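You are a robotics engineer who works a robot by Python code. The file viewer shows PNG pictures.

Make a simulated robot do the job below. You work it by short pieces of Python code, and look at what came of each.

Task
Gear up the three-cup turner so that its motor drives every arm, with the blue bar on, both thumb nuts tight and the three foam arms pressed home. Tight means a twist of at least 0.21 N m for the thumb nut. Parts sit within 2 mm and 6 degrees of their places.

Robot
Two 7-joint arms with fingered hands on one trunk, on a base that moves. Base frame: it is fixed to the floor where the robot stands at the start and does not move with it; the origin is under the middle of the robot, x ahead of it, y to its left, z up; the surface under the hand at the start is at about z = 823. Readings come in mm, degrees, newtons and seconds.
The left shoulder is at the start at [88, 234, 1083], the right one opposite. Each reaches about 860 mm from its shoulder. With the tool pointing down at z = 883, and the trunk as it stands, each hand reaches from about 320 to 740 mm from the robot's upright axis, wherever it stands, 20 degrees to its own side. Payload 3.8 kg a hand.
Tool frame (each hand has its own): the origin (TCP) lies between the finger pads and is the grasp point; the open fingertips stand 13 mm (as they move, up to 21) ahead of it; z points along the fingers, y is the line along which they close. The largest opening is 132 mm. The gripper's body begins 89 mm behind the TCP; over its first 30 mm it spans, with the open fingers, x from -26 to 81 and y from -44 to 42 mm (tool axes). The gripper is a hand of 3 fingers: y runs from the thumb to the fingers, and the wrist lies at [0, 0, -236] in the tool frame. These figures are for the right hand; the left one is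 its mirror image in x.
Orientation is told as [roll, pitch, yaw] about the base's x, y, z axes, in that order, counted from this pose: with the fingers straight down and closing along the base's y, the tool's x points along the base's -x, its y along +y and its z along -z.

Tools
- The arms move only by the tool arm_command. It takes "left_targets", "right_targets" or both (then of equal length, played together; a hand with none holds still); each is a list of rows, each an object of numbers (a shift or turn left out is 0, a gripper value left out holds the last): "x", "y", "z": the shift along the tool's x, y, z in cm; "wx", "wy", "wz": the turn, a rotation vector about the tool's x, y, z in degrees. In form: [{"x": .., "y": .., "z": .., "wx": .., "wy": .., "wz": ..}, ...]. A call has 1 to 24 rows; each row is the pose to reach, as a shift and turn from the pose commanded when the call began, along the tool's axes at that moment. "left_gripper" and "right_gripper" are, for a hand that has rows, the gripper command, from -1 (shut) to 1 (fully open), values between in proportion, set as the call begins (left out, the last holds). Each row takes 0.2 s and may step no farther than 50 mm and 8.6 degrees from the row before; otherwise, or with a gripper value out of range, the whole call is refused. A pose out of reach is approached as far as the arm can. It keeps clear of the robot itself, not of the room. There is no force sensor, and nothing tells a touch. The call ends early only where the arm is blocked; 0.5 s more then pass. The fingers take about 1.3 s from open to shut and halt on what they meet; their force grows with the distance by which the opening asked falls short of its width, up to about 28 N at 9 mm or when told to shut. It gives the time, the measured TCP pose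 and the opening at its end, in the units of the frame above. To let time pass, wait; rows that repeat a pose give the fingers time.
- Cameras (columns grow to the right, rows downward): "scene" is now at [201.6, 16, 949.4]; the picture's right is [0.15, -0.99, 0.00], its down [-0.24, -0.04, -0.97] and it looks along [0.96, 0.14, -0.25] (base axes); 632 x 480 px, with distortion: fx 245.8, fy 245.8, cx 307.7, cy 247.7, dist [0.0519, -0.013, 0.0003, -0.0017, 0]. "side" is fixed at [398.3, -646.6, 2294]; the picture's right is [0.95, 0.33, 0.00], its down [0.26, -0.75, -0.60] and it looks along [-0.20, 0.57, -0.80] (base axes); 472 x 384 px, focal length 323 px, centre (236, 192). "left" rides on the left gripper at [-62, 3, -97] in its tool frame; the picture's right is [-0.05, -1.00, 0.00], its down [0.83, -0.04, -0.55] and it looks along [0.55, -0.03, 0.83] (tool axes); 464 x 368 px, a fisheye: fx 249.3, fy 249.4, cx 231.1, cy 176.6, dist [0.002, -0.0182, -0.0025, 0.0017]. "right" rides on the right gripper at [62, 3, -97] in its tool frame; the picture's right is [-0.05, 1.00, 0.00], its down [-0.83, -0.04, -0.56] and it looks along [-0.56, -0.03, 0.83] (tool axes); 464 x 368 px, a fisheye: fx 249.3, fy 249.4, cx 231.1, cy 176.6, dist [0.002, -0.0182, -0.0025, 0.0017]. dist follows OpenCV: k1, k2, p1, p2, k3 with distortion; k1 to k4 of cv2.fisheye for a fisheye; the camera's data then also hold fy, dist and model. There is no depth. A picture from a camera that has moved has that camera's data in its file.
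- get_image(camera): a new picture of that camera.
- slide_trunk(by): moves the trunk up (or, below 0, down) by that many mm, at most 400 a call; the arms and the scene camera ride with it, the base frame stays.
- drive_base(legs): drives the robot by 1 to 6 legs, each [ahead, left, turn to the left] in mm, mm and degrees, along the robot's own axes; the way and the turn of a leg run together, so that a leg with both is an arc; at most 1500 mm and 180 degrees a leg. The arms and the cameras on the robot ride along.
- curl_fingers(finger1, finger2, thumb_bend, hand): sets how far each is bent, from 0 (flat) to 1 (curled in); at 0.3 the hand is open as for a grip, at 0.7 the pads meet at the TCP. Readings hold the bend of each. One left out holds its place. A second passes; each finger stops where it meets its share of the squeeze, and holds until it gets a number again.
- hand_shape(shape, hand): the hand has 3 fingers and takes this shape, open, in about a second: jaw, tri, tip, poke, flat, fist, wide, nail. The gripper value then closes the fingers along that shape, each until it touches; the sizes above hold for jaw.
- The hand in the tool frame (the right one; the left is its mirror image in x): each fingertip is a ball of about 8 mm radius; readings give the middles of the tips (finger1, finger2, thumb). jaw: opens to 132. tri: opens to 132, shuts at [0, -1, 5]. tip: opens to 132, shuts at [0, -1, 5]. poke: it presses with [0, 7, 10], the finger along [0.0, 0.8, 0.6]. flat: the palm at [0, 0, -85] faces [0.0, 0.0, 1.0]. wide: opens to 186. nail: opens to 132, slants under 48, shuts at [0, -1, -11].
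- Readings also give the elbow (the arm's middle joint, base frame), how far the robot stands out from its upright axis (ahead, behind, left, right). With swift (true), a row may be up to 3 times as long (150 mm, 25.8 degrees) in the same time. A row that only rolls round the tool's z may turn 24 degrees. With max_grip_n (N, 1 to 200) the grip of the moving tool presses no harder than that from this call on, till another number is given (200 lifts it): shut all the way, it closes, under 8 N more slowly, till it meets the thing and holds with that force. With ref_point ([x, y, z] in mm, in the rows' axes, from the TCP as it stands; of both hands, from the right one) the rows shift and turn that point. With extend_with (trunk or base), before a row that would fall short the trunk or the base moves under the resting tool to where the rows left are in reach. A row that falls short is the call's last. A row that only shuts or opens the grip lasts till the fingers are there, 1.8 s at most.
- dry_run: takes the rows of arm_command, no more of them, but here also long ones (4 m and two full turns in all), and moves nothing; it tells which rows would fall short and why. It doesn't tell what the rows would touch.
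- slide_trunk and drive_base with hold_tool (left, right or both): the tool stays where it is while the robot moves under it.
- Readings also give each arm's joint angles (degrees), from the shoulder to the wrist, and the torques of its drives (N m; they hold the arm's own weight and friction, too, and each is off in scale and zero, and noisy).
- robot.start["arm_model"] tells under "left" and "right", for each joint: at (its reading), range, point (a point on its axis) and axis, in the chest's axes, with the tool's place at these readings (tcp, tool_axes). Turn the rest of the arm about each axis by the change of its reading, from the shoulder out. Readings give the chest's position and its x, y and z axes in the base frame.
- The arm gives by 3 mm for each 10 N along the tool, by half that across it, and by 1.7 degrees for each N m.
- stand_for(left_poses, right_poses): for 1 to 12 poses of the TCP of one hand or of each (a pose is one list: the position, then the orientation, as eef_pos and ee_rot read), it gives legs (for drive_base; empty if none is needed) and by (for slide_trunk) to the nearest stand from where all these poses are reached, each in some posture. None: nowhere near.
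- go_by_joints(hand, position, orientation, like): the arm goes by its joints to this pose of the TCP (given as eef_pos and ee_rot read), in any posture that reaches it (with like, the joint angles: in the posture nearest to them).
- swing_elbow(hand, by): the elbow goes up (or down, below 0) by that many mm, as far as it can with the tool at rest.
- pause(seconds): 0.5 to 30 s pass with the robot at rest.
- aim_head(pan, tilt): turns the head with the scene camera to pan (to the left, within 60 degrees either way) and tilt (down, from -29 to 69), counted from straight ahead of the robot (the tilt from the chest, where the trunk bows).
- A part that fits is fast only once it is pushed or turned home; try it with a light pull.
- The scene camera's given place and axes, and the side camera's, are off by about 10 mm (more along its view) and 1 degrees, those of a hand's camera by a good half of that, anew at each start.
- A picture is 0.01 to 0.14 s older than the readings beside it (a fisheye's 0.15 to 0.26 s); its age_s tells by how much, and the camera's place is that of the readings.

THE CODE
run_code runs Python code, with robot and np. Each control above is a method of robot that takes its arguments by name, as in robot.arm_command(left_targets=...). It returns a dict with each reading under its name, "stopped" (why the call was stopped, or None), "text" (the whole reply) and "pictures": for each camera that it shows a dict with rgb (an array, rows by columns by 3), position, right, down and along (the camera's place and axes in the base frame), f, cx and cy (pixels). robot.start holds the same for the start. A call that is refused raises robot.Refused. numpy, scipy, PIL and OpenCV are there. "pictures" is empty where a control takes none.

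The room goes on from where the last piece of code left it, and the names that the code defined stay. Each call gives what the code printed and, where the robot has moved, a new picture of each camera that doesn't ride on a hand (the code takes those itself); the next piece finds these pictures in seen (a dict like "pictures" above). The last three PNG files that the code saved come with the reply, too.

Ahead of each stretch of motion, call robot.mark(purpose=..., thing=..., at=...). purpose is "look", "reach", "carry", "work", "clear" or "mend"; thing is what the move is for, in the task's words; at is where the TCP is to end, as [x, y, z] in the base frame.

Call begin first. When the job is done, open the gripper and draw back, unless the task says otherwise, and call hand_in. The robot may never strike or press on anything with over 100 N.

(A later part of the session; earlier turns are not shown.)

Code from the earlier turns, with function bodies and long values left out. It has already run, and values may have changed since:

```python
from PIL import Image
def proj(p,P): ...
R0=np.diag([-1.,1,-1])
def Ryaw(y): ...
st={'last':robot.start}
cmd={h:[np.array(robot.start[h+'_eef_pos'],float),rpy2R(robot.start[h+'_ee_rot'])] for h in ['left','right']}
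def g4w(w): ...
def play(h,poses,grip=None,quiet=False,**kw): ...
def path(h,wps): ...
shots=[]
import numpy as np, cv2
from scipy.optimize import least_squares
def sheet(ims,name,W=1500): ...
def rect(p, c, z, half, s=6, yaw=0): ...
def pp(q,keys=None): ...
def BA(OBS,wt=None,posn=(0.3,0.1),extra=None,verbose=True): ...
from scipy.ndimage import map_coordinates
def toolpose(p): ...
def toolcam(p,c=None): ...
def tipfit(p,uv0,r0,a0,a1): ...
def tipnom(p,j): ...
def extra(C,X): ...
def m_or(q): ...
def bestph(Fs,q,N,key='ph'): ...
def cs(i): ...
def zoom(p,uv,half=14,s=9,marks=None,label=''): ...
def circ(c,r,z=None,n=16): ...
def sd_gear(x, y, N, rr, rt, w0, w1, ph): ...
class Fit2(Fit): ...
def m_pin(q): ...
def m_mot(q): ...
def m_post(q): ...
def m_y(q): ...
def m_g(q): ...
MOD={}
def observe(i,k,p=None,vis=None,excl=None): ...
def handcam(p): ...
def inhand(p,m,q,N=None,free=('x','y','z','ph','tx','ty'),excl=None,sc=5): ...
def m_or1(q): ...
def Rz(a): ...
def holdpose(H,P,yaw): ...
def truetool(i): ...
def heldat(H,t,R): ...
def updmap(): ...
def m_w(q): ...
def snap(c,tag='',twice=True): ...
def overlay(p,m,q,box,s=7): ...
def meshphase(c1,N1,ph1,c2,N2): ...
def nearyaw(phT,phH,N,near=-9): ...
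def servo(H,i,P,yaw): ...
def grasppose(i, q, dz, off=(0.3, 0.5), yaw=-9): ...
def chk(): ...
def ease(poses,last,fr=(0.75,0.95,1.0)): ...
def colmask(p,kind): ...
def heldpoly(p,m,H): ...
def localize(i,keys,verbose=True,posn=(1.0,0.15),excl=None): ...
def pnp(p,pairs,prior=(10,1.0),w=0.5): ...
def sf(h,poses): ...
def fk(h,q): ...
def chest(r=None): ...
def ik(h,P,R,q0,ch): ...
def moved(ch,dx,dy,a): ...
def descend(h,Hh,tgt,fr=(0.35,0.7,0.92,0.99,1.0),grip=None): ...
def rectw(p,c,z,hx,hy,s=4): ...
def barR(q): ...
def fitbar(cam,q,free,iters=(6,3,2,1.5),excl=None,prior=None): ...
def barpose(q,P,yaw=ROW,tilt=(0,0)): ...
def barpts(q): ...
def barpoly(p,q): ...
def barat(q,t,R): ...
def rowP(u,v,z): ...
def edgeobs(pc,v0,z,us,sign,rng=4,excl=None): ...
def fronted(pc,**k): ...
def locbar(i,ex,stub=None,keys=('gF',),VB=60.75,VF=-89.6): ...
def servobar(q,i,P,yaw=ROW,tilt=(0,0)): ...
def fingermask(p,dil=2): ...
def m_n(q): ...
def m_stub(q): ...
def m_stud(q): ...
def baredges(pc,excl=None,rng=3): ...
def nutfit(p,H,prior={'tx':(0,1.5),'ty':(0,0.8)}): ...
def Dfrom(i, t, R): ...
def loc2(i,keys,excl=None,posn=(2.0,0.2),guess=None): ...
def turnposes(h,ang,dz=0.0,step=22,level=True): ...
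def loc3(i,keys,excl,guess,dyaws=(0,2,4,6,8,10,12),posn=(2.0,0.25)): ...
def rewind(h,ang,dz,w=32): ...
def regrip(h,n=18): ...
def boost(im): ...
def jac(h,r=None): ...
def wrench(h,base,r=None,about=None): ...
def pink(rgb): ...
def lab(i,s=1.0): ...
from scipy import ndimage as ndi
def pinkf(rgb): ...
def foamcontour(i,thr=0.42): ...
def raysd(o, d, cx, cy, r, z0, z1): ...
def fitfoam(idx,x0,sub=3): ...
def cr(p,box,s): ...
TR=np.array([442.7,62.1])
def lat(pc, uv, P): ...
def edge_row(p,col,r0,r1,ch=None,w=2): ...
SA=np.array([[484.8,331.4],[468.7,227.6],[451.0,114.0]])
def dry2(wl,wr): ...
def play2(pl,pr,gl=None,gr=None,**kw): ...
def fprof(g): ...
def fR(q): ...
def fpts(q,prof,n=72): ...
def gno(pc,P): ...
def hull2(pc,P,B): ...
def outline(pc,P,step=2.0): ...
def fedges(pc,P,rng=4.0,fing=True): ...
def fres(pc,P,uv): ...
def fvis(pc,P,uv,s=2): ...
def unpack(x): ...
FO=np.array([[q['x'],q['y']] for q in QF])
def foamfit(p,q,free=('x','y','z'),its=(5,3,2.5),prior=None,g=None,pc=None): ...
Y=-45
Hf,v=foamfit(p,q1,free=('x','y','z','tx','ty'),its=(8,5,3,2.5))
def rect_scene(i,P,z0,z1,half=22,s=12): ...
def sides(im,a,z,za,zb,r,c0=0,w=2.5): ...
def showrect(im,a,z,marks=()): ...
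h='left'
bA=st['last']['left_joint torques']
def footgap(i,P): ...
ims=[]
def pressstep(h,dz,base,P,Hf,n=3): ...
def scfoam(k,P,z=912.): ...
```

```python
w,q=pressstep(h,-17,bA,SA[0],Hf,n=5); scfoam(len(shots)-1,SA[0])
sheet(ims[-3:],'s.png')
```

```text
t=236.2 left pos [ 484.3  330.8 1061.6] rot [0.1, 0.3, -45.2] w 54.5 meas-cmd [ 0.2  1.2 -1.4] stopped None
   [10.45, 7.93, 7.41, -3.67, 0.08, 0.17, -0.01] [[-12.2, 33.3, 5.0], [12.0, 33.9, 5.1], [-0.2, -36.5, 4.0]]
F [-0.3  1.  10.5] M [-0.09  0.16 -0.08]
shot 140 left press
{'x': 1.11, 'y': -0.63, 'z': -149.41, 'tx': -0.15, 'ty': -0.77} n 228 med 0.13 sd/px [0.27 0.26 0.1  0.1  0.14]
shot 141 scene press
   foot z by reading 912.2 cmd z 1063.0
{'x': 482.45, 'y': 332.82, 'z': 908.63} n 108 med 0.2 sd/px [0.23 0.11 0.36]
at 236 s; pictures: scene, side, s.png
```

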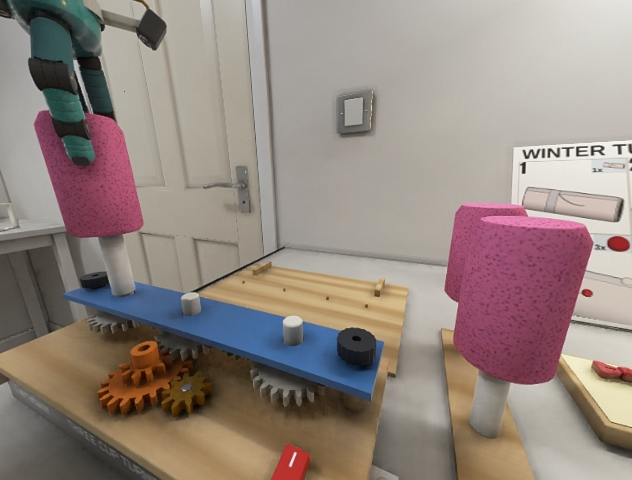

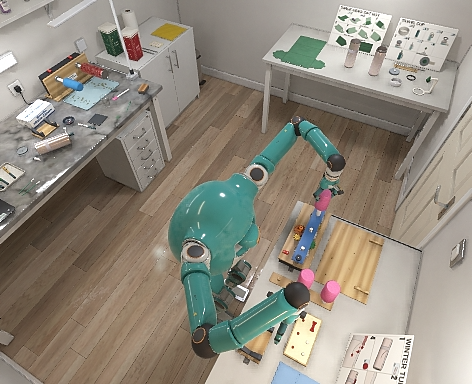

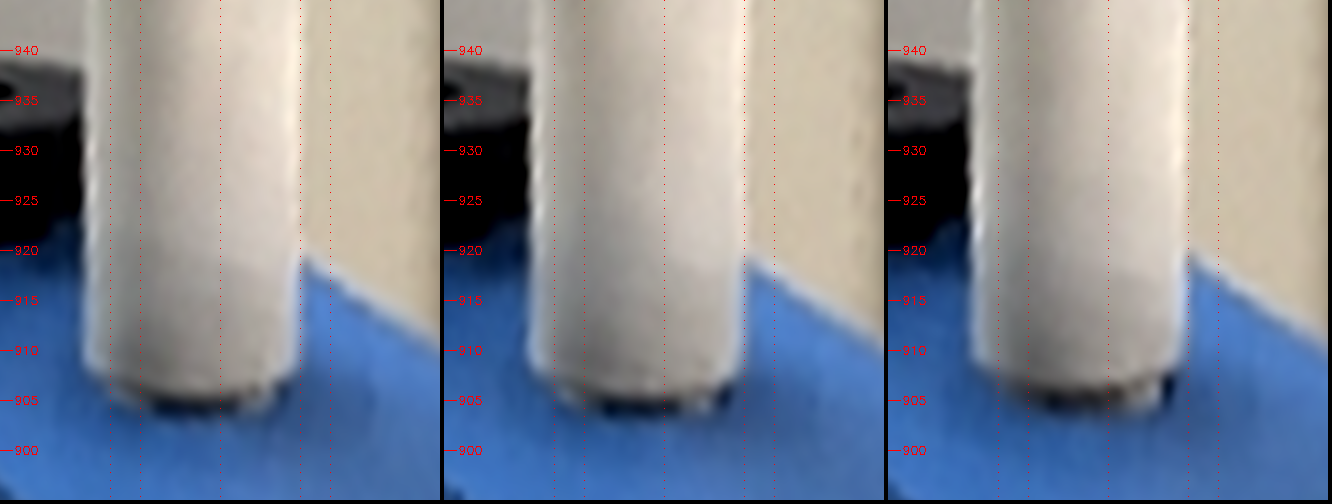

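```python
def shift(i,j,box):
    x0,y0,x1,y1=box; A=shots[i]['rgb'].astype(float); B=shots[j]['rgb'].astype(float); yy,xx=np.mgrid[y0:y1,x0:x1]
    A=ndi.gaussian_filter(A,(0.7,0.7,0)); B=ndi.gaussian_filter(B,(0.7,0.7,0))
    f=lambda x: np.concatenate([(map_coordinates(B[...,c],[yy+x[1],xx+x[0]],order=3)*x[2]-A[y0:y1,x0:x1,c]).ravel() for c in range(3)])
    return np.round(least_squares(f,[0.1,0.1,1.0],diff_step=1e-2,loss='soft_l1',f_scale=5).x[:2],2)
for i,j in ((135,137),(135,139),(135,141),(139,141)):
    print(i,j,'gear A teeth',shift(i,j,(88,321,135,336)),'nut',shift(i,j,(78,270,104,290)),'bar corner',shift(i,j,(60,290,85,304)),'stub C',shift(i,j,(178,290,204,318)),'foam bottom',shift(i,j,(70,228,150,243)))
```

```text
135 137 gear A teeth [0.23 0.12] nut [0.16 0.18] bar corner [0.14 0.13] stub C [-0.    0.21] foam bottom [0.36 0.51]
135 139 gear A teeth [0.51 0.18] nut [0.44 0.33] bar corner [0.43 0.19] stub C [0.11 0.2 ] foam bottom [0.86 0.86]
135 141 gear A teeth [-0.67 -0.99] nut [-0.28 -0.53] bar corner [-0.32 -0.44] stub C [-0.21 -0.45] foam bottom [-0.74 -1.26]
139 141 gear A teeth [-1.18 -1.15] nut [-0.71 -0.87] bar corner [-0.79 -0.63] stub C [-0.32 -0.63] foam bottom [-1.69 -2.23]
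at 236 s; pictures: none, as the robot has not moved
```

```python
h='left'; c,Rc=cmd[h]
r=play(h,[(c+[0,0,-z],Rc) for z in (5,10,12)]); wrench(h,bA)
c,Rc=cmd[h]
robot.mark(purpose="clear", thing="foam arm", at=[484,325,1125])
r=play(h,[(c+[0,0,z],Rc) for z in (5,8,22,48,68)],grip=g4w(82),quiet=True)
c,Rc=cmd[h]; tg=np.array([FO[1][0]-2.5,FO[1][1]+0.3,1040])
robot.mark(purpose="reach", thing="foam arm", at=[float(tg[0]),float(tg[1]),974])
ps=path(h,[(c+[0,-14,7],Y,45),(c+[1,-56,9],Y,45),([489,130,1092],Y,46),([491,0,1052],Y,46)])
ps=ease(ps,(tg+[0,0,4],Ryaw(Y)),(0.6,0.9,1.0)); ps=ease(ps,(tg,Ryaw(Y)),(0.8,1.0))
r=play(h,ps); print(len(ps),r['left_joint angles'],r['left_elbow'],r['left_joint torques'])
p=snap('left','above f2')
Hf,v=foamfit(p,dict(x=0,y=0,z=824-1042.),its=(8,5,3,2.5))
Image.fromarray(v).save('v.png'); k=snap('scene','A done')['i']; scfoam(k,SA[0])
```

```text
t=237.1 left pos [ 485.3  329.7 1060.1] rot [0.3, -0.1, -45.2] w 53.9 meas-cmd [1.2 0.1 9.1] stopped None
F [  0.7   0.1 -12.6] M [ 0.07  0.13 -0.  ]
t=242.0 left pos [ 492.2  -45.1 1039.8] rot [0.0, 0.2, -45.0] w 80.4 meas-cmd [ 1.08  0.47 -0.2 ] stopped None
14 [110.9, 38.4, -66.1, 95.5, -79.1, 98.9, -41.5] [481.3, 246.9, 1225.9] [15.54, 5.97, 5.76, -0.96, -0.06, -0.12, 0.08]
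shot 142 left above f2
{'x': 0.28, 'y': -0.08, 'z': -217.28} n 168 med 0.18 sd/px [0.14 0.08 0.27]
shot 143 scene A done
{'x': 482.9, 'y': 330.57, 'z': 908.66} n 123 med 0.37 sd/px [0.16 0.38 0.39]
at 242 s; pictures: scene, side, v.png
```

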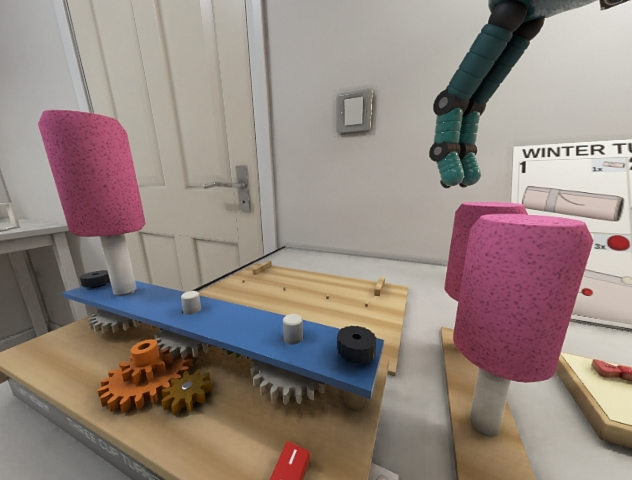

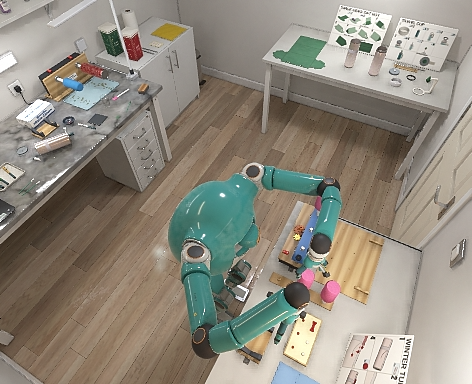

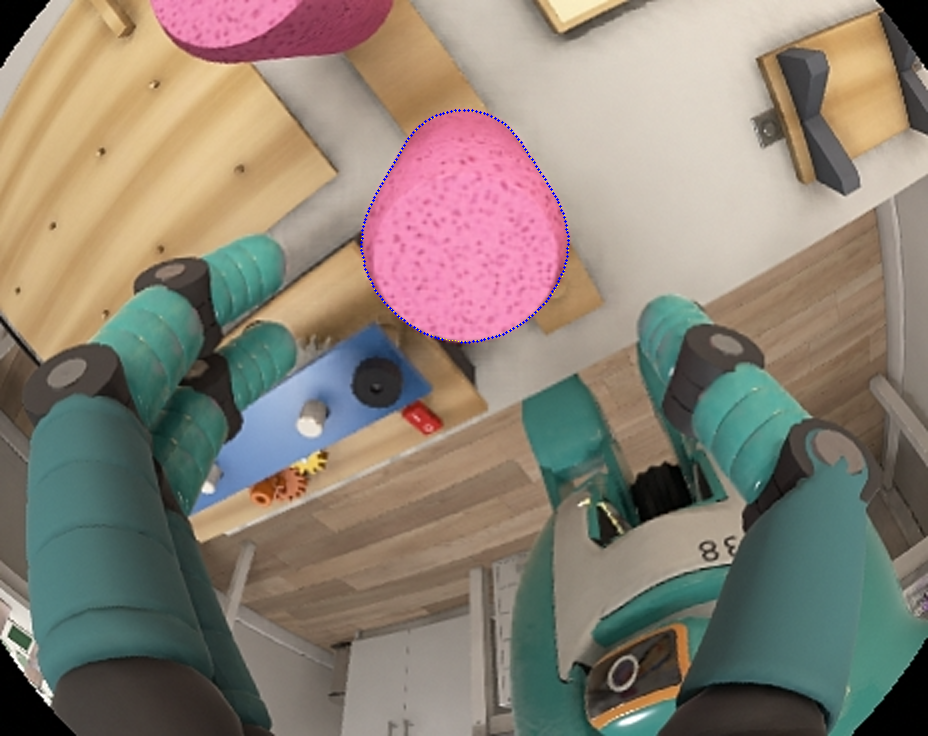

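```python
h='left'
r=descend(h,Hf,(-0.6,-0.6,-151.5),fr=(0.3,0.65,0.9,0.985,1.0)); bA=r['left_joint torques']; print(r['left_joint angles'],r['left_elbow'],bA)
p=snap('left','at f2'); q0,v0=foamfit(p,dict(x=-0.6,y=-0.6,z=-151.))
if abs(q0['x'])<2.5 and abs(q0['y']+0.6)<3:
    r=regrip(h,200)
    p=snap('left','gripped f2'); q1,v=foamfit(p,q0,free=('x','y','z','tx','ty'))
    Image.fromarray(v).save('v.png')
```

```text
t=243.3 left pos [493.9 -45.4 973.8] rot [0.0, 0.2, -45.0] w 80.4 meas-cmd [ 1.79  0.42 -0.42] stopped None
[104.8, 37.6, -69.7, 98.4, -85.2, 93.7, -40.7] [487.3, 251.9, 1191.5] [15.69, 5.04, 5.94, -0.55, -0.09, -0.08, 0.06]
shot 144 left at f2
{'x': 0.24, 'y': -1.29, 'z': -150.71} n 247 med 0.13 sd/px [0.07 0.04 0.08]
t=245.2 left pos [494.2 -45.1 973.7] rot [0.1, 0.2, -45.0] w 53.9 meas-cmd [ 2.09  0.72 -0.52] stopped None
   tips [[-12.2, 34.0, 5.5], [11.8, 34.3, 4.9], [-1.4, -36.9, 4.7]] tq [16.32, 4.94, 6.03, -0.63, 0.02, -0.11, 0.05]
shot 145 left gripped f2
{'x': 0.16, 'y': -1.94, 'z': -149.44, 'tx': -0.72, 'ty': -0.06} n 194 med 0.09 sd/px [0.26 0.27 0.11 0.11 0.13]
at 245 s; pictures: scene, side, v.png
```

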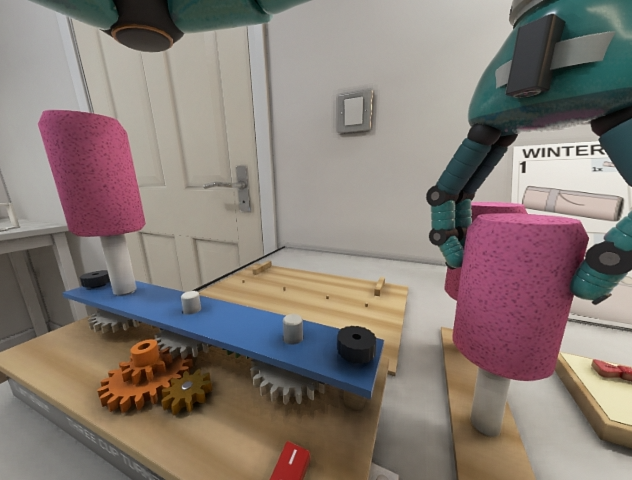

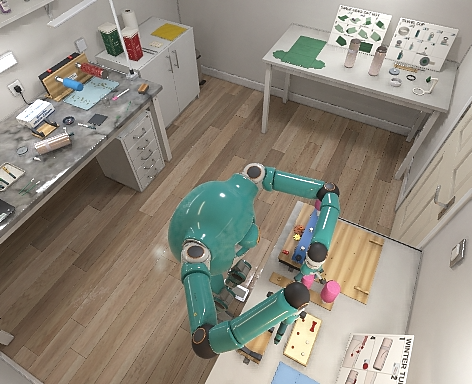

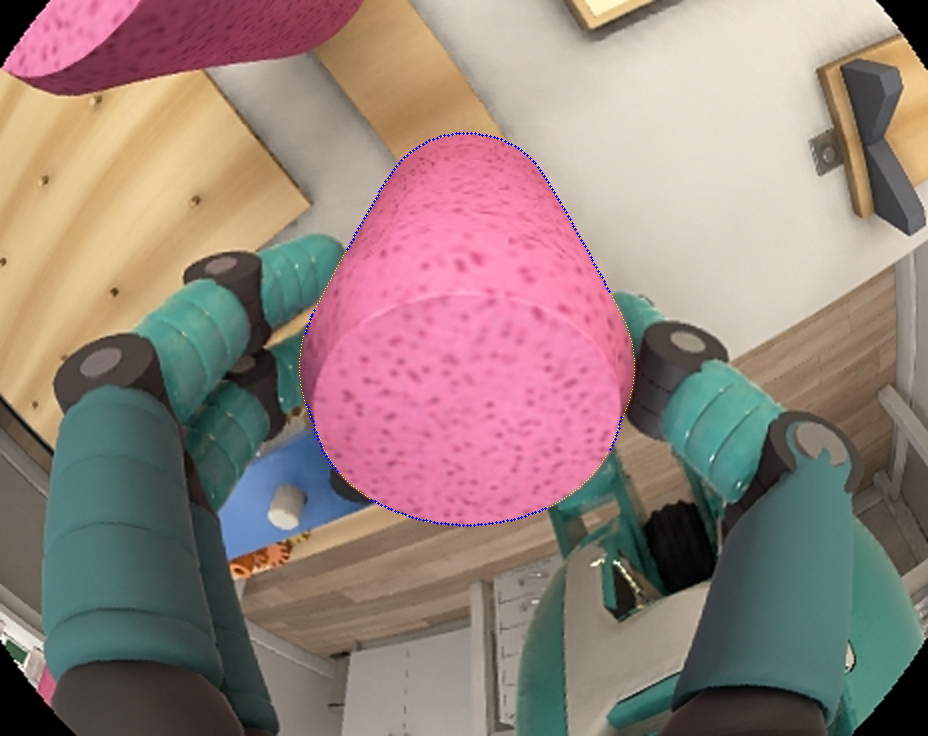

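```python
h='left'; c,Rc=cmd[h]; Y2=-60
tg=np.array([SA[1][0]-0.8,SA[1][1]-1.6,1085.5])
robot.mark(purpose="carry", thing="foam arm", at=[float(tg[0]),float(tg[1]),1058])
ps=[(c+[0,0,z],Rc) for z in (6,16,30,52)]+[(c+[0,3,82],Rc),(c+[-1,14,108],Ryaw(-46))]
keep=cmd[h]; cmd[h]=ps[-1]; ps+=path(h,[(c+[-4,46,123],-48,42),([471,192,1096],-58,42)]); cmd[h]=keep
ps=ease(ps,(tg+[0,0,5],Ryaw(Y2)),(0.6,0.9,1.0)); ps=ease(ps,(tg,Ryaw(Y2)),(0.8,1.0,1.0))
r=play(h,ps); print(len(ps),r['left_joint angles'],r['left_elbow'],r['left_joint torques'],r['left_fingertips'])
p=snap('left','f2 over C'); Hf,v=foamfit(p,q1,free=('x','y','z','tx','ty'),its=(8,5,3,2.5)); i=p['i']; print(list(MOD))
vis=loc3(i,['sE','gF'],None,p['cmd'][0]+[0.8,1.5,3],dyaws=(-1,0,1))
t,R=truetool(i); foot=t+R@R0@np.array([Hf['x'],Hf['y'],Hf['z']]); ax=R@R0@fR(Hf)[:,2]; print('foot',foot,'off',foot[:2]-SA[1],'axis',np.degrees(ax[:2]))
sheet([v]+vis,'v.png')
psn=snap('scene','f2 over C'); im,a,z,lv=rect_scene(psn['i'],SA[1],900,975,s=10); Image.fromarray(showrect(im,a,z)).save('s.png')
print('lv',lv,(foot[:2]-SA[1])@lv,'stub',sides(im,a,z,910,920,8,c0=1.5,w=3),'tube',sides(im,a,z,942,952,10.8,c0=1.5,w=3.5),sides(im,a,z,955,970,10.8,c0=1.5,w=3.5))
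```

```text
t=248.9 left pos [ 467.9  226.8 1087.2] rot [0.4, 0.4, -59.7] w 53.8 meas-cmd [0.  0.8 1.7] stopped None
18 [101.3, 88.2, -56.2, 123.8, -65.0, 101.3, -75.4] [364.4, 494.6, 1254.5] [9.86, 4.71, 4.76, -2.43, -0.05, -0.12, 0.02] [[-12.2, 34.0, 5.5], [11.8, 34.3, 4.9], [-1.4, -36.9, 4.7]]
shot 146 left f2 over C
{'x': 0.52, 'y': -1.92, 'z': -149.33, 'tx': -0.77, 'ty': -0.14} n 189 med 0.15 sd/px [0.31 0.33 0.14 0.14 0.17]
['A', 'B', 'C', 'D', 'E', 'F', 'PL', 'PR', 'M', 'gy', 'gor', 'gw2', 'gw3', 'gF', 'gC', 'gg', 'gw1', 'gB', 'gA', 'gD', 'gE', 'sA', 'sC', 'sE', 'tL', 'tR']
edges 68 0 0.13 [0.57 0.21 0.09 0.53] true [ 468.14  228.08 1089.99] [  0.31   0.41 -59.65] true-cmd [0.24 2.08 4.49]
foot [466.9  227.99 940.65] off [-1.8   0.39] axis [0.53 0.  ]
shot 147 scene f2 over C
lv [-0.69  0.72] 1.5203888741150737 stub (1.55, 8.15) tube (2.5, 10.5) (2.25, 10.45)
at 249 s; pictures: scene, side, v.png, s.png
```

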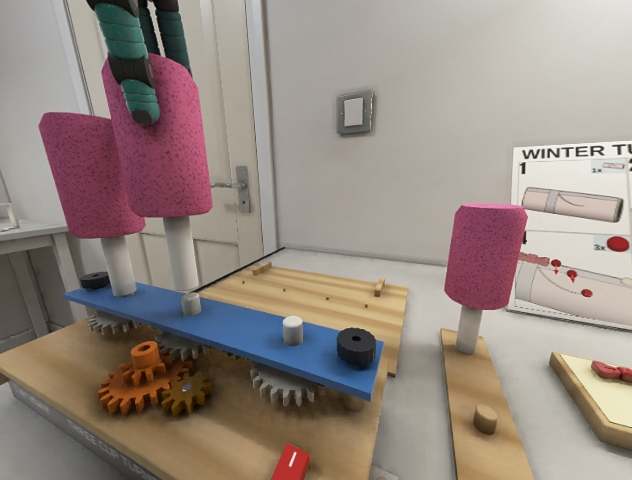

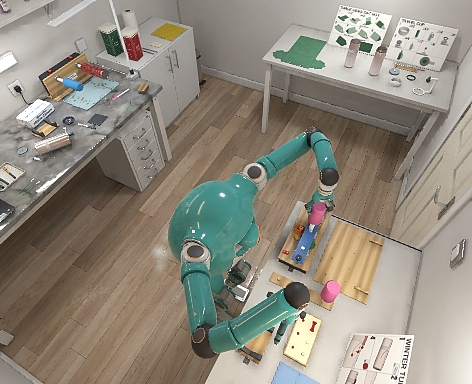

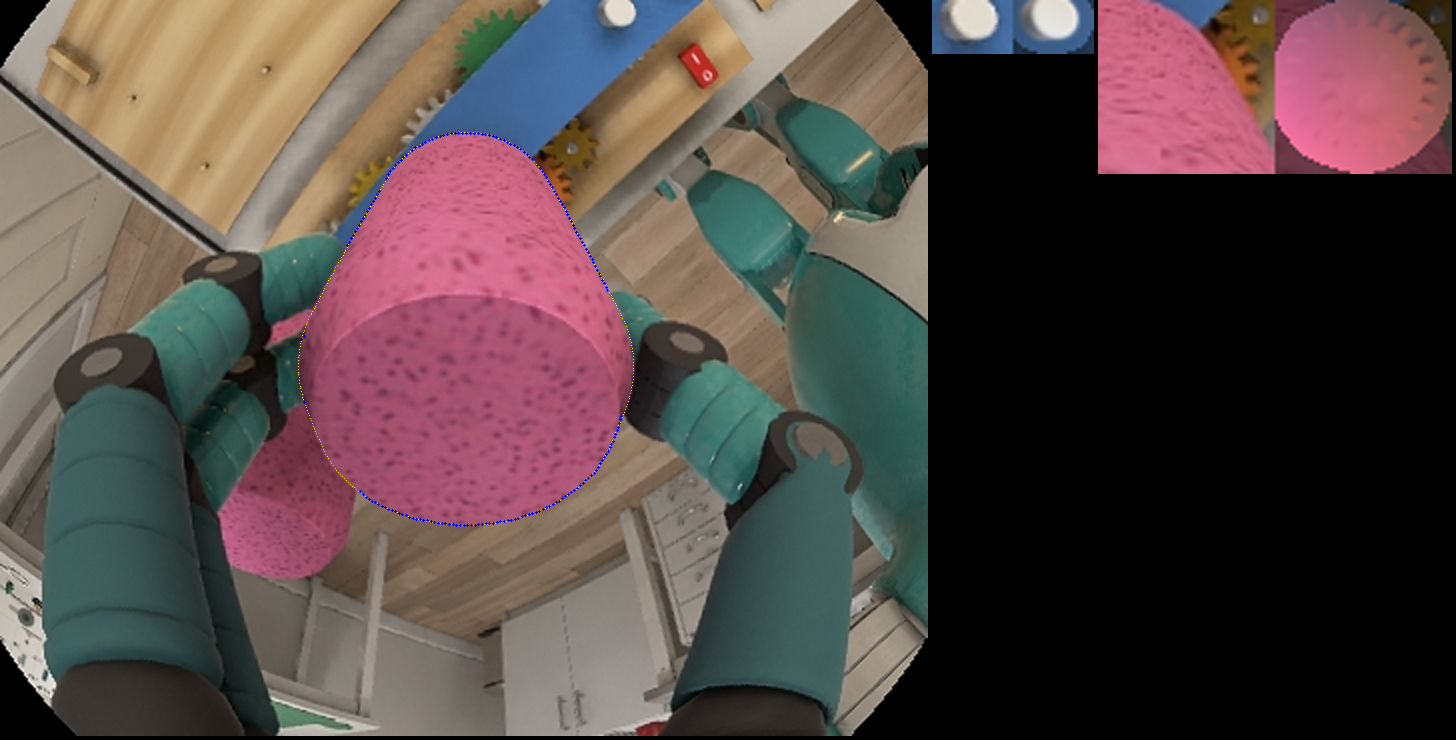

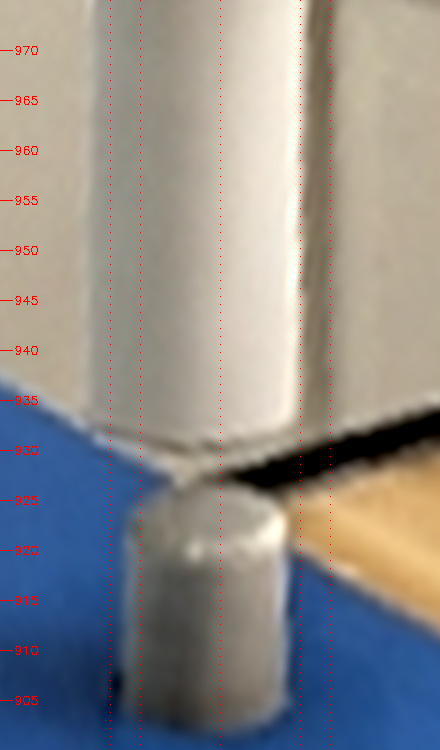

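```python
h='left'; c,Rc=cmd[h]; bA=st['last']['left_joint torques']; ims=[]
ps=[(c+[1.6*f,-0.3*f,-z],Rc) for f,z in ((0.7,3),(1,6),(1,10),(1,14),(1,18),(1,19))]
r=play(h,ps); print(r['left_joint torques']); w=wrench(h,bA); bA=r['left_joint torques']
p=snap('left','f2 on C'); q,v=foamfit(p,Hf,free=('x','y','z','tx','ty'))
k=snap('scene','f2 on C')['i']; ims.append(showrect(*footgap(k,SA[1])))
if abs(w[2])<5 and abs(q['z']-Hf['z'])<0.8:
    robot.mark(purpose="work", thing="foam arm", at=[float(c[0]),float(c[1]),1058])
    w,q=pressstep(h,19.5,bA,SA[1],Hf,n=6)
sheet(ims,'s.png')
```

```text
t=250.3 left pos [ 469.6  225.7 1067.1] rot [0.1, 0.0, -59.7] w 53.8 meas-cmd [0.1 0.  0.6] stopped None
[9.78, 4.74, 4.74, -2.44, -0.07, -0.19, -0.01]
F [ 0.2 -0.1 -0.3] M [-0.02  0.   -0.03]
shot 148 left f2 on C
{'x': -0.57, 'y': -1.64, 'z': -149.27, 'tx': -0.67, 'ty': 0.31} n 192 med 0.14 sd/px [0.29 0.31 0.12 0.12 0.15]
shot 149 scene f2 on C
t=251.6 left pos [ 470.8  225.4 1059.7] rot [0.4, -0.5, -59.7] w 54.3 meas-cmd [ 1.3 -0.3 12.7] stopped None
   [1.88, 2.26, -1.62, 0.62, -0.22, -0.35, 0.04] [[-12.0, 33.1, 4.9], [11.9, 33.2, 4.1], [-0.6, -37.7, 4.3]]
F [  0.1  -0.8 -25.3] M [ 0.04 -0.16  0.05]
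shot 150 left press
{'x': -2.09, 'y': -1.27, 'z': -147.87, 'tx': -0.31, 'ty': 0.88} n 192 med 0.14 sd/px [0.27 0.31 0.12 0.13 0.14]
shot 151 scene press
   foot z by reading 911.8 cmd z 1047.0
at 252 s; pictures: scene, side, s.png
```

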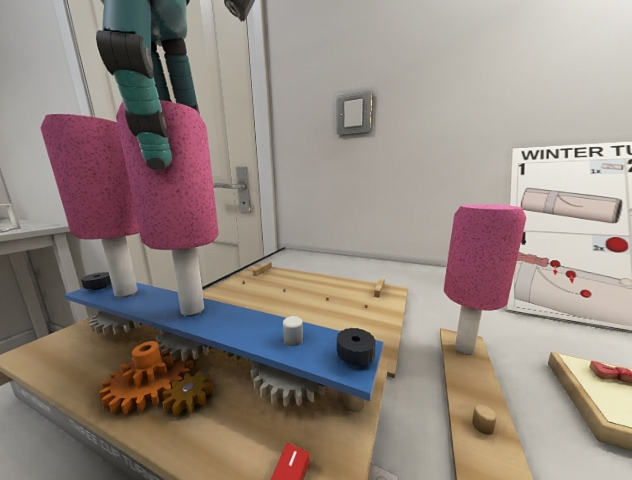

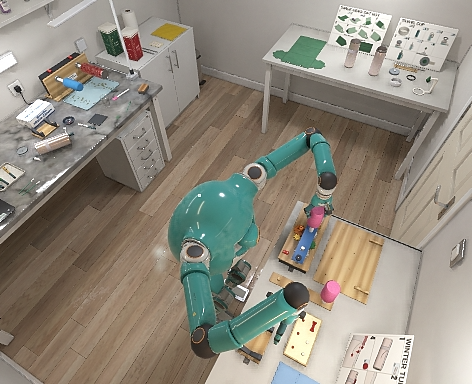

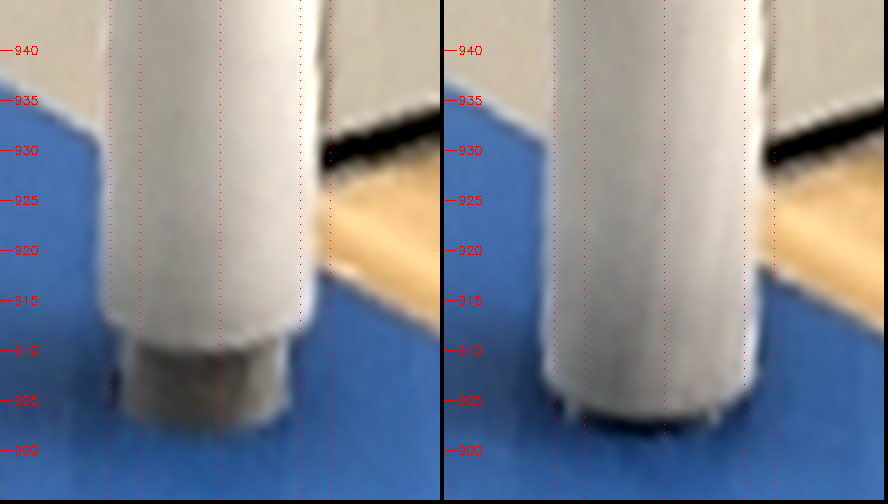

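```python
kp=len(shots)-1
w,q=pressstep(h,-16.5,bA,SA[1],Hf,n=5); j=len(shots)-1
print('gear C teeth',shift(149,j,(156,343,200,358)),'stub E',shift(149,j,(280,314,306,346)),'bar corner',shift(149,j,(60,290,85,304)),'foam vs pressed',shift(kp,j,(140,240,215,256)),'bar corner vs pressed',shift(kp,j,(60,290,85,304)))
sheet(ims,'s.png')
```

```text
t=252.9 left pos [ 469.6  225.8 1062.9] rot [0.1, 0.1, -59.8] w 54.3 meas-cmd [ 0.1  0.1 -0.6] stopped None
   [12.43, 5.63, 7.37, -3.02, -0.03, -0.25, 0.04] [[-12.0, 34.6, 4.5], [11.7, 34.0, 5.3], [-0.1, -37.1, 3.3]]
F [-0.8 -0.3  9.1] M [ 0.   -0.11  0.05]
shot 152 left press
{'x': -0.91, 'y': -1.57, 'z': -148.74, 'tx': -0.62, 'ty': 0.44} n 194 med 0.15 sd/px [0.28 0.3  0.12 0.12 0.15]
shot 153 scene press
   foot z by reading 914.2 cmd z 1063.5
gear C teeth [-0.6 -1.4] stub E [ 0.03 -0.41] bar corner [-0.18 -0.38] foam vs pressed [-1.34 -2.72] bar corner vs pressed [-0.97 -0.71]
at 253 s; pictures: scene, side, s.png
```

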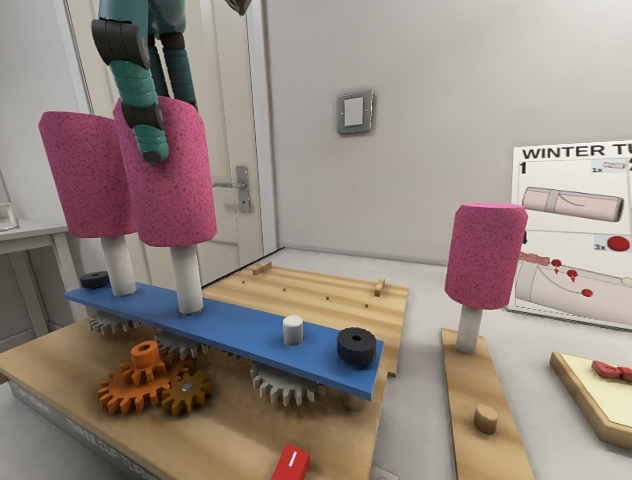

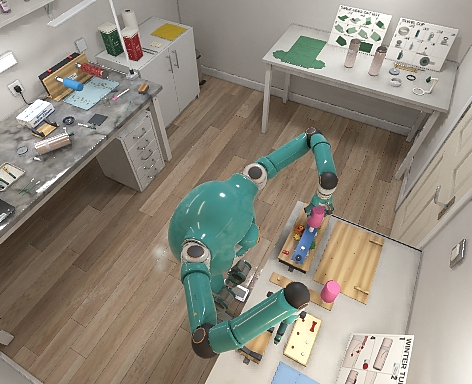

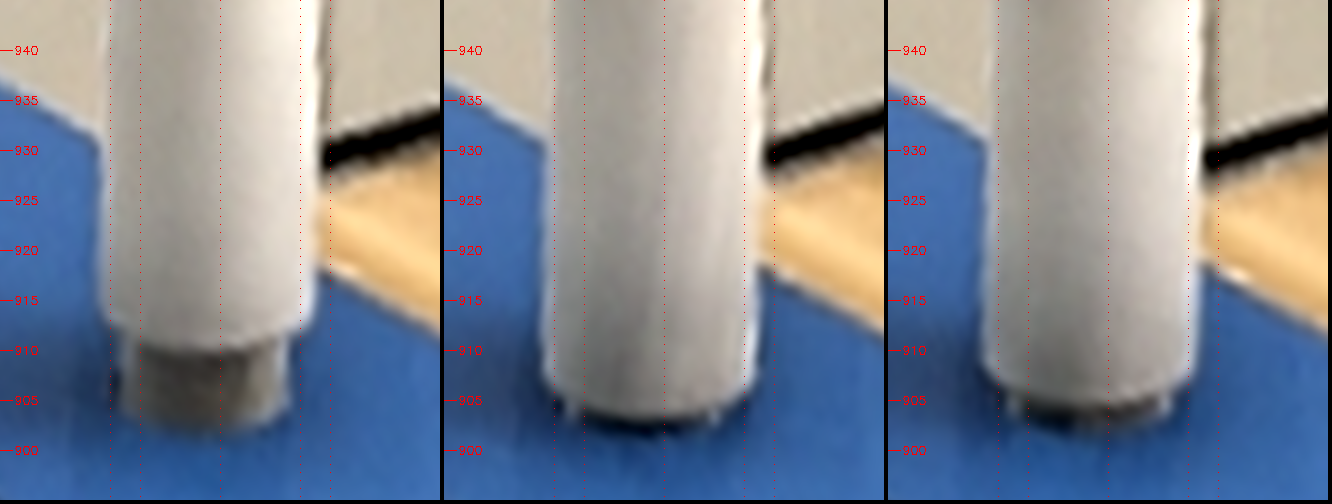

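```python
h='left'; c,Rc=cmd[h]
r=play(h,[(c+[0,0,-z],Rc) for z in (5,10,12)]); wrench(h,bA)
c,Rc=cmd[h]
robot.mark(purpose="clear", thing="foam arm", at=[470,222,1125])
r=play(h,[(c+[0,0,z],Rc) for z in (5,8,22,48,68)],grip=g4w(78),quiet=True)
c,Rc=cmd[h]; tg=np.array([FO[2][0]-1.5,FO[2][1]-0.3,1040])
robot.mark(purpose="reach", thing="foam arm", at=[float(tg[0]),float(tg[1]),974])
ps=path(h,[(c+[5,-13,7],Y2,45),(c+[22,-52,9],Y2,45),([540,70,1095],Y2,46),([585,-27,1054],Y2,46)])
ps=ease(ps,(tg+[0,0,4],Ryaw(Y2)),(0.6,0.9,1.0)); ps=ease(ps,(tg,Ryaw(Y2)),(0.8,1.0))
r=play(h,ps); print(len(ps),r['left_joint angles'],r['left_elbow'],r['left_joint torques'])
p=snap('left','above f3')
Hf,v=foamfit(p,dict(x=0,y=0,z=824-1042.),its=(8,5,3,2.5))
Image.fromarray(v).save('v.png'); k=snap('scene','C done')['i']
pc=cs(145-0) if False else None
```

```text
t=253.6 left pos [ 470.3  224.4 1058.9] rot [0.5, -0.4, -59.7] w 54.2 meas-cmd [ 0.8 -1.3  7.4] stopped None
F [ -0.9  -1.4 -16.3] M [ 0.08 -0.14  0.11]
t=257.8 left pos [ 601.5  -62.6 1040.2] rot [0.1, -0.1, -59.7] w 76.4 meas-cmd [0.25 0.21 0.2 ] stopped None
13 [113.5, 31.1, -72.1, 65.4, -81.5, 97.4, -79.3] [476.3, 205.3, 1233.9] [17.49, 5.98, 4.91, -1.27, -0.09, -0.15, -0.01]
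shot 154 left above f3
{'x': -0.44, 'y': -0.68, 'z': -217.51} n 172 med 0.17 sd/px [0.14 0.08 0.26]
shot 155 scene C done
at 258 s; pictures: scene, side, v.png
```

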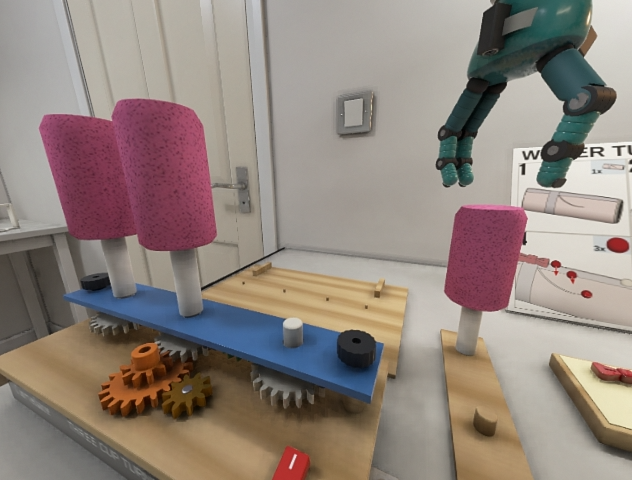

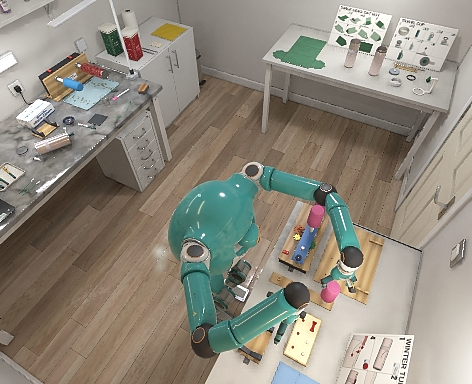

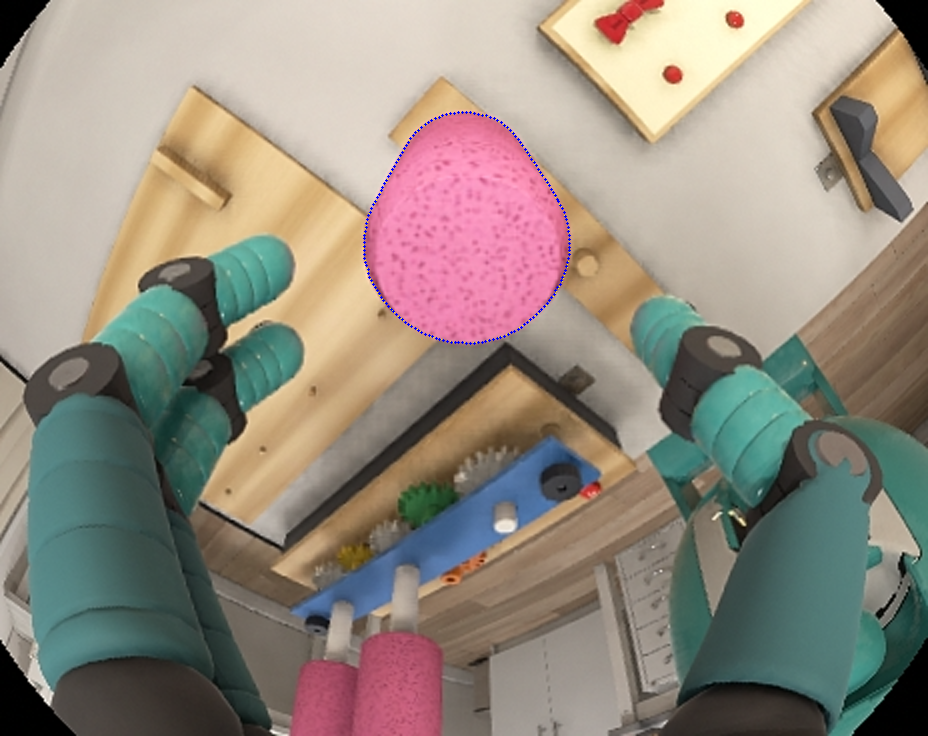

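```python
h='left'
r=descend(h,Hf,(-0.6,-0.2,-151.5),fr=(0.3,0.65,0.9,0.985,1.0)); bA=r['left_joint torques']; print(r['left_joint angles'],r['left_elbow'],bA)
p=snap('left','at f3'); q0,v0=foamfit(p,dict(x=-0.6,y=-0.6,z=-151.))
if abs(q0['x'])<2.5 and abs(q0['y']+0.6)<3:
    r=regrip(h,200)
    p=snap('left','gripped f3'); q1,v=foamfit(p,q0,free=('x','y','z','tx','ty'))
    Image.fromarray(v).save('v.png')
```

```text
t=259.0 left pos [602.3 -64.  974.5] rot [0.1, -0.1, -59.7] w 76.4 meas-cmd [ 1.39 -0.82  0.51] stopped None
[107.8, 30.6, -74.4, 68.7, -85.0, 91.7, -77.8] [482.9, 211.7, 1198.1] [17.45, 6.4, 5.25, -0.54, -0.07, -0.15, 0.01]
shot 156 left at f3
{'x': -0.8, 'y': -0.46, 'z': -149.89} n 269 med 0.18 sd/px [0.08 0.04 0.08]
t=260.3 left pos [602.4 -63.8 974.7] rot [0.1, -0.1, -59.7] w 55.5 meas-cmd [ 1.49 -0.62  0.71] stopped None
   tips [[-12.2, 35.4, 5.2], [12.5, 36.1, 4.8], [0.0, -37.5, 4.6]] tq [18.01, 5.99, 5.26, -0.83, -0.01, -0.07, 0.02]
shot 157 left gripped f3
{'x': -1.31, 'y': -0.34, 'z': -149.95, 'tx': -0.24, 'ty': 0.25} n 224 med 0.11 sd/px [0.25 0.27 0.1  0.1  0.12]
at 260 s; pictures: scene, side, v.png
```

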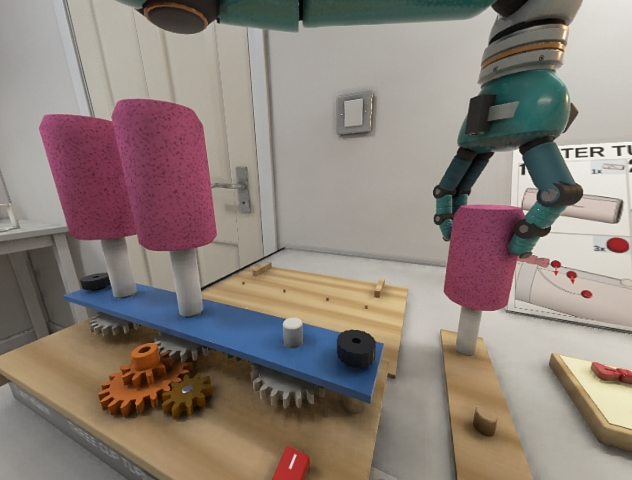

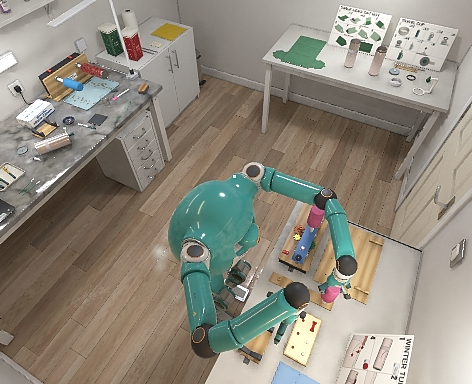

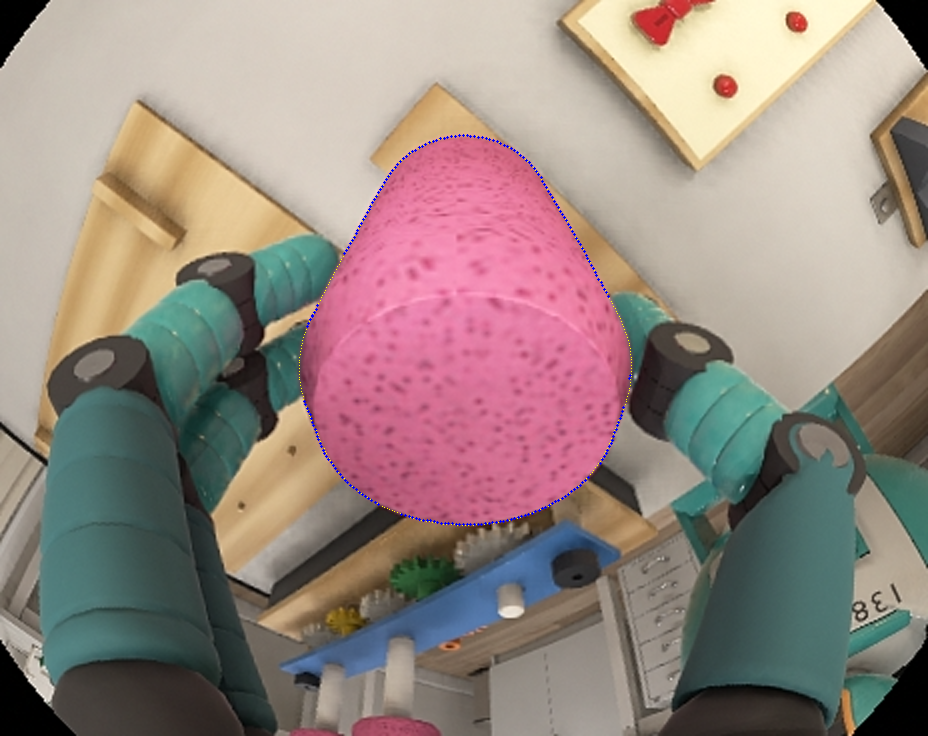

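```python
h='left'; c,Rc=cmd[h]
tg=np.array([SA[2][0]+0.2,SA[2][1]-1.8,1086.0])
robot.mark(purpose="carry", thing="foam arm", at=[float(tg[0]),float(tg[1]),1059])
ps=[(c+[0,0,z],Rc) for z in (6,16,30,52)]+[(c+[-3,4,82],Rc),(c+[-12,14,108],Rc)]
keep=cmd[h]; cmd[h]=ps[-1]; ps+=path(h,[(c+[-33,39,123],Y2,42),([474,86,1096],Y2,42)]); cmd[h]=keep
ps=ease(ps,(tg+[0,0,5],Ryaw(Y2)),(0.6,0.9,1.0)); ps=ease(ps,(tg,Ryaw(Y2)),(0.8,1.0,1.0))
r=play(h,ps); print(len(ps),r['left_joint angles'],r['left_elbow'],r['left_joint torques'],r['left_fingertips'])
p=snap('left','f3 over E'); Hf,v=foamfit(p,q1,free=('x','y','z','tx','ty'),its=(8,5,3,2.5)); i=p['i']
vis=loc3(i,[],None,p['cmd'][0]+[0.8,1.5,3],dyaws=(-1,0,1))
t,R=truetool(i); foot=t+R@R0@np.array([Hf['x'],Hf['y'],Hf['z']]); ax=R@R0@fR(Hf)[:,2]; print('foot',foot,'off',foot[:2]-SA[2],'axis',np.degrees(ax[:2]))
pc=cs(i); e=baredges(pc,rng=2.5)
for u in e[:,6:]: cv2.circle(v,(int((u[0]+.5)*2),int((u[1]+.5)*2)),1,(255,0,0),-1)
a_=np.linspace(0,2*np.pi,24)
for u in proj(pc,np.c_[TR[0]+13.8*np.cos(a_),TR[1]+13.8*np.sin(a_),np.full(24,924.25)]): cv2.circle(v,(int((u[0]+.5)*2),int((u[1]+.5)*2)),0,(0,255,0),-1)
sheet([cv2.resize(v[:300,250:750],None,fx=2,fy=2),v],'v.png',W=2000)
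psn=snap('scene','f3 over E'); im,a,z,lv=rect_scene(psn['i'],SA[2],895,975,s=10); Image.fromarray(showrect(im,a,z)).save('s.png')
print('lv',lv,(foot[:2]-SA[2])@lv,'stub',sides(im,a,z,908,918,8,c0=1,w=3),'tube',sides(im,a,z,937,950,10.8,c0=1,w=3.5),sides(im,a,z,955,970,10.8,c0=1,w=3.5))
```

```text
t=263.9 left pos [ 453.1  112.3 1087. ] rot [0.0, 0.2, -59.8] w 53.8 meas-cmd [1.9 0.1 1. ] stopped None
17 [109.5, 67.6, -61.0, 120.5, -66.3, 99.7, -57.6] [437.9, 406.9, 1262.2] [12.46, 4.2, 4.91, -2.17, -0.05, -0.13, 0.0] [[-12.3, 35.7, 4.9], [12.5, 36.1, 4.8], [-1.0, -35.4, 3.4]]
shot 158 left f3 over E
{'x': -0.82, 'y': 0.18, 'z': -149.51, 'tx': -0.61, 'ty': 0.11} n 177 med 0.12 sd/px [0.31 0.36 0.15 0.14 0.17]
edges 60 13 0.08 [] true [ 452.42  112.88 1089.09] [ -0.05   0.24 -59.56] true-cmd [1.22 0.68 3.09]
foot [451.72 114.16 939.59] off [0.72 0.16] axis [0.75 0.03]
shot 159 scene f3 over E
lv [-0.35  0.94] -0.10162900428304335 stub (0.4, 8.3) tube (0.25, 10.75) (-0.05, 10.65)
at 264 s; pictures: scene, side, v.png, s.png
```

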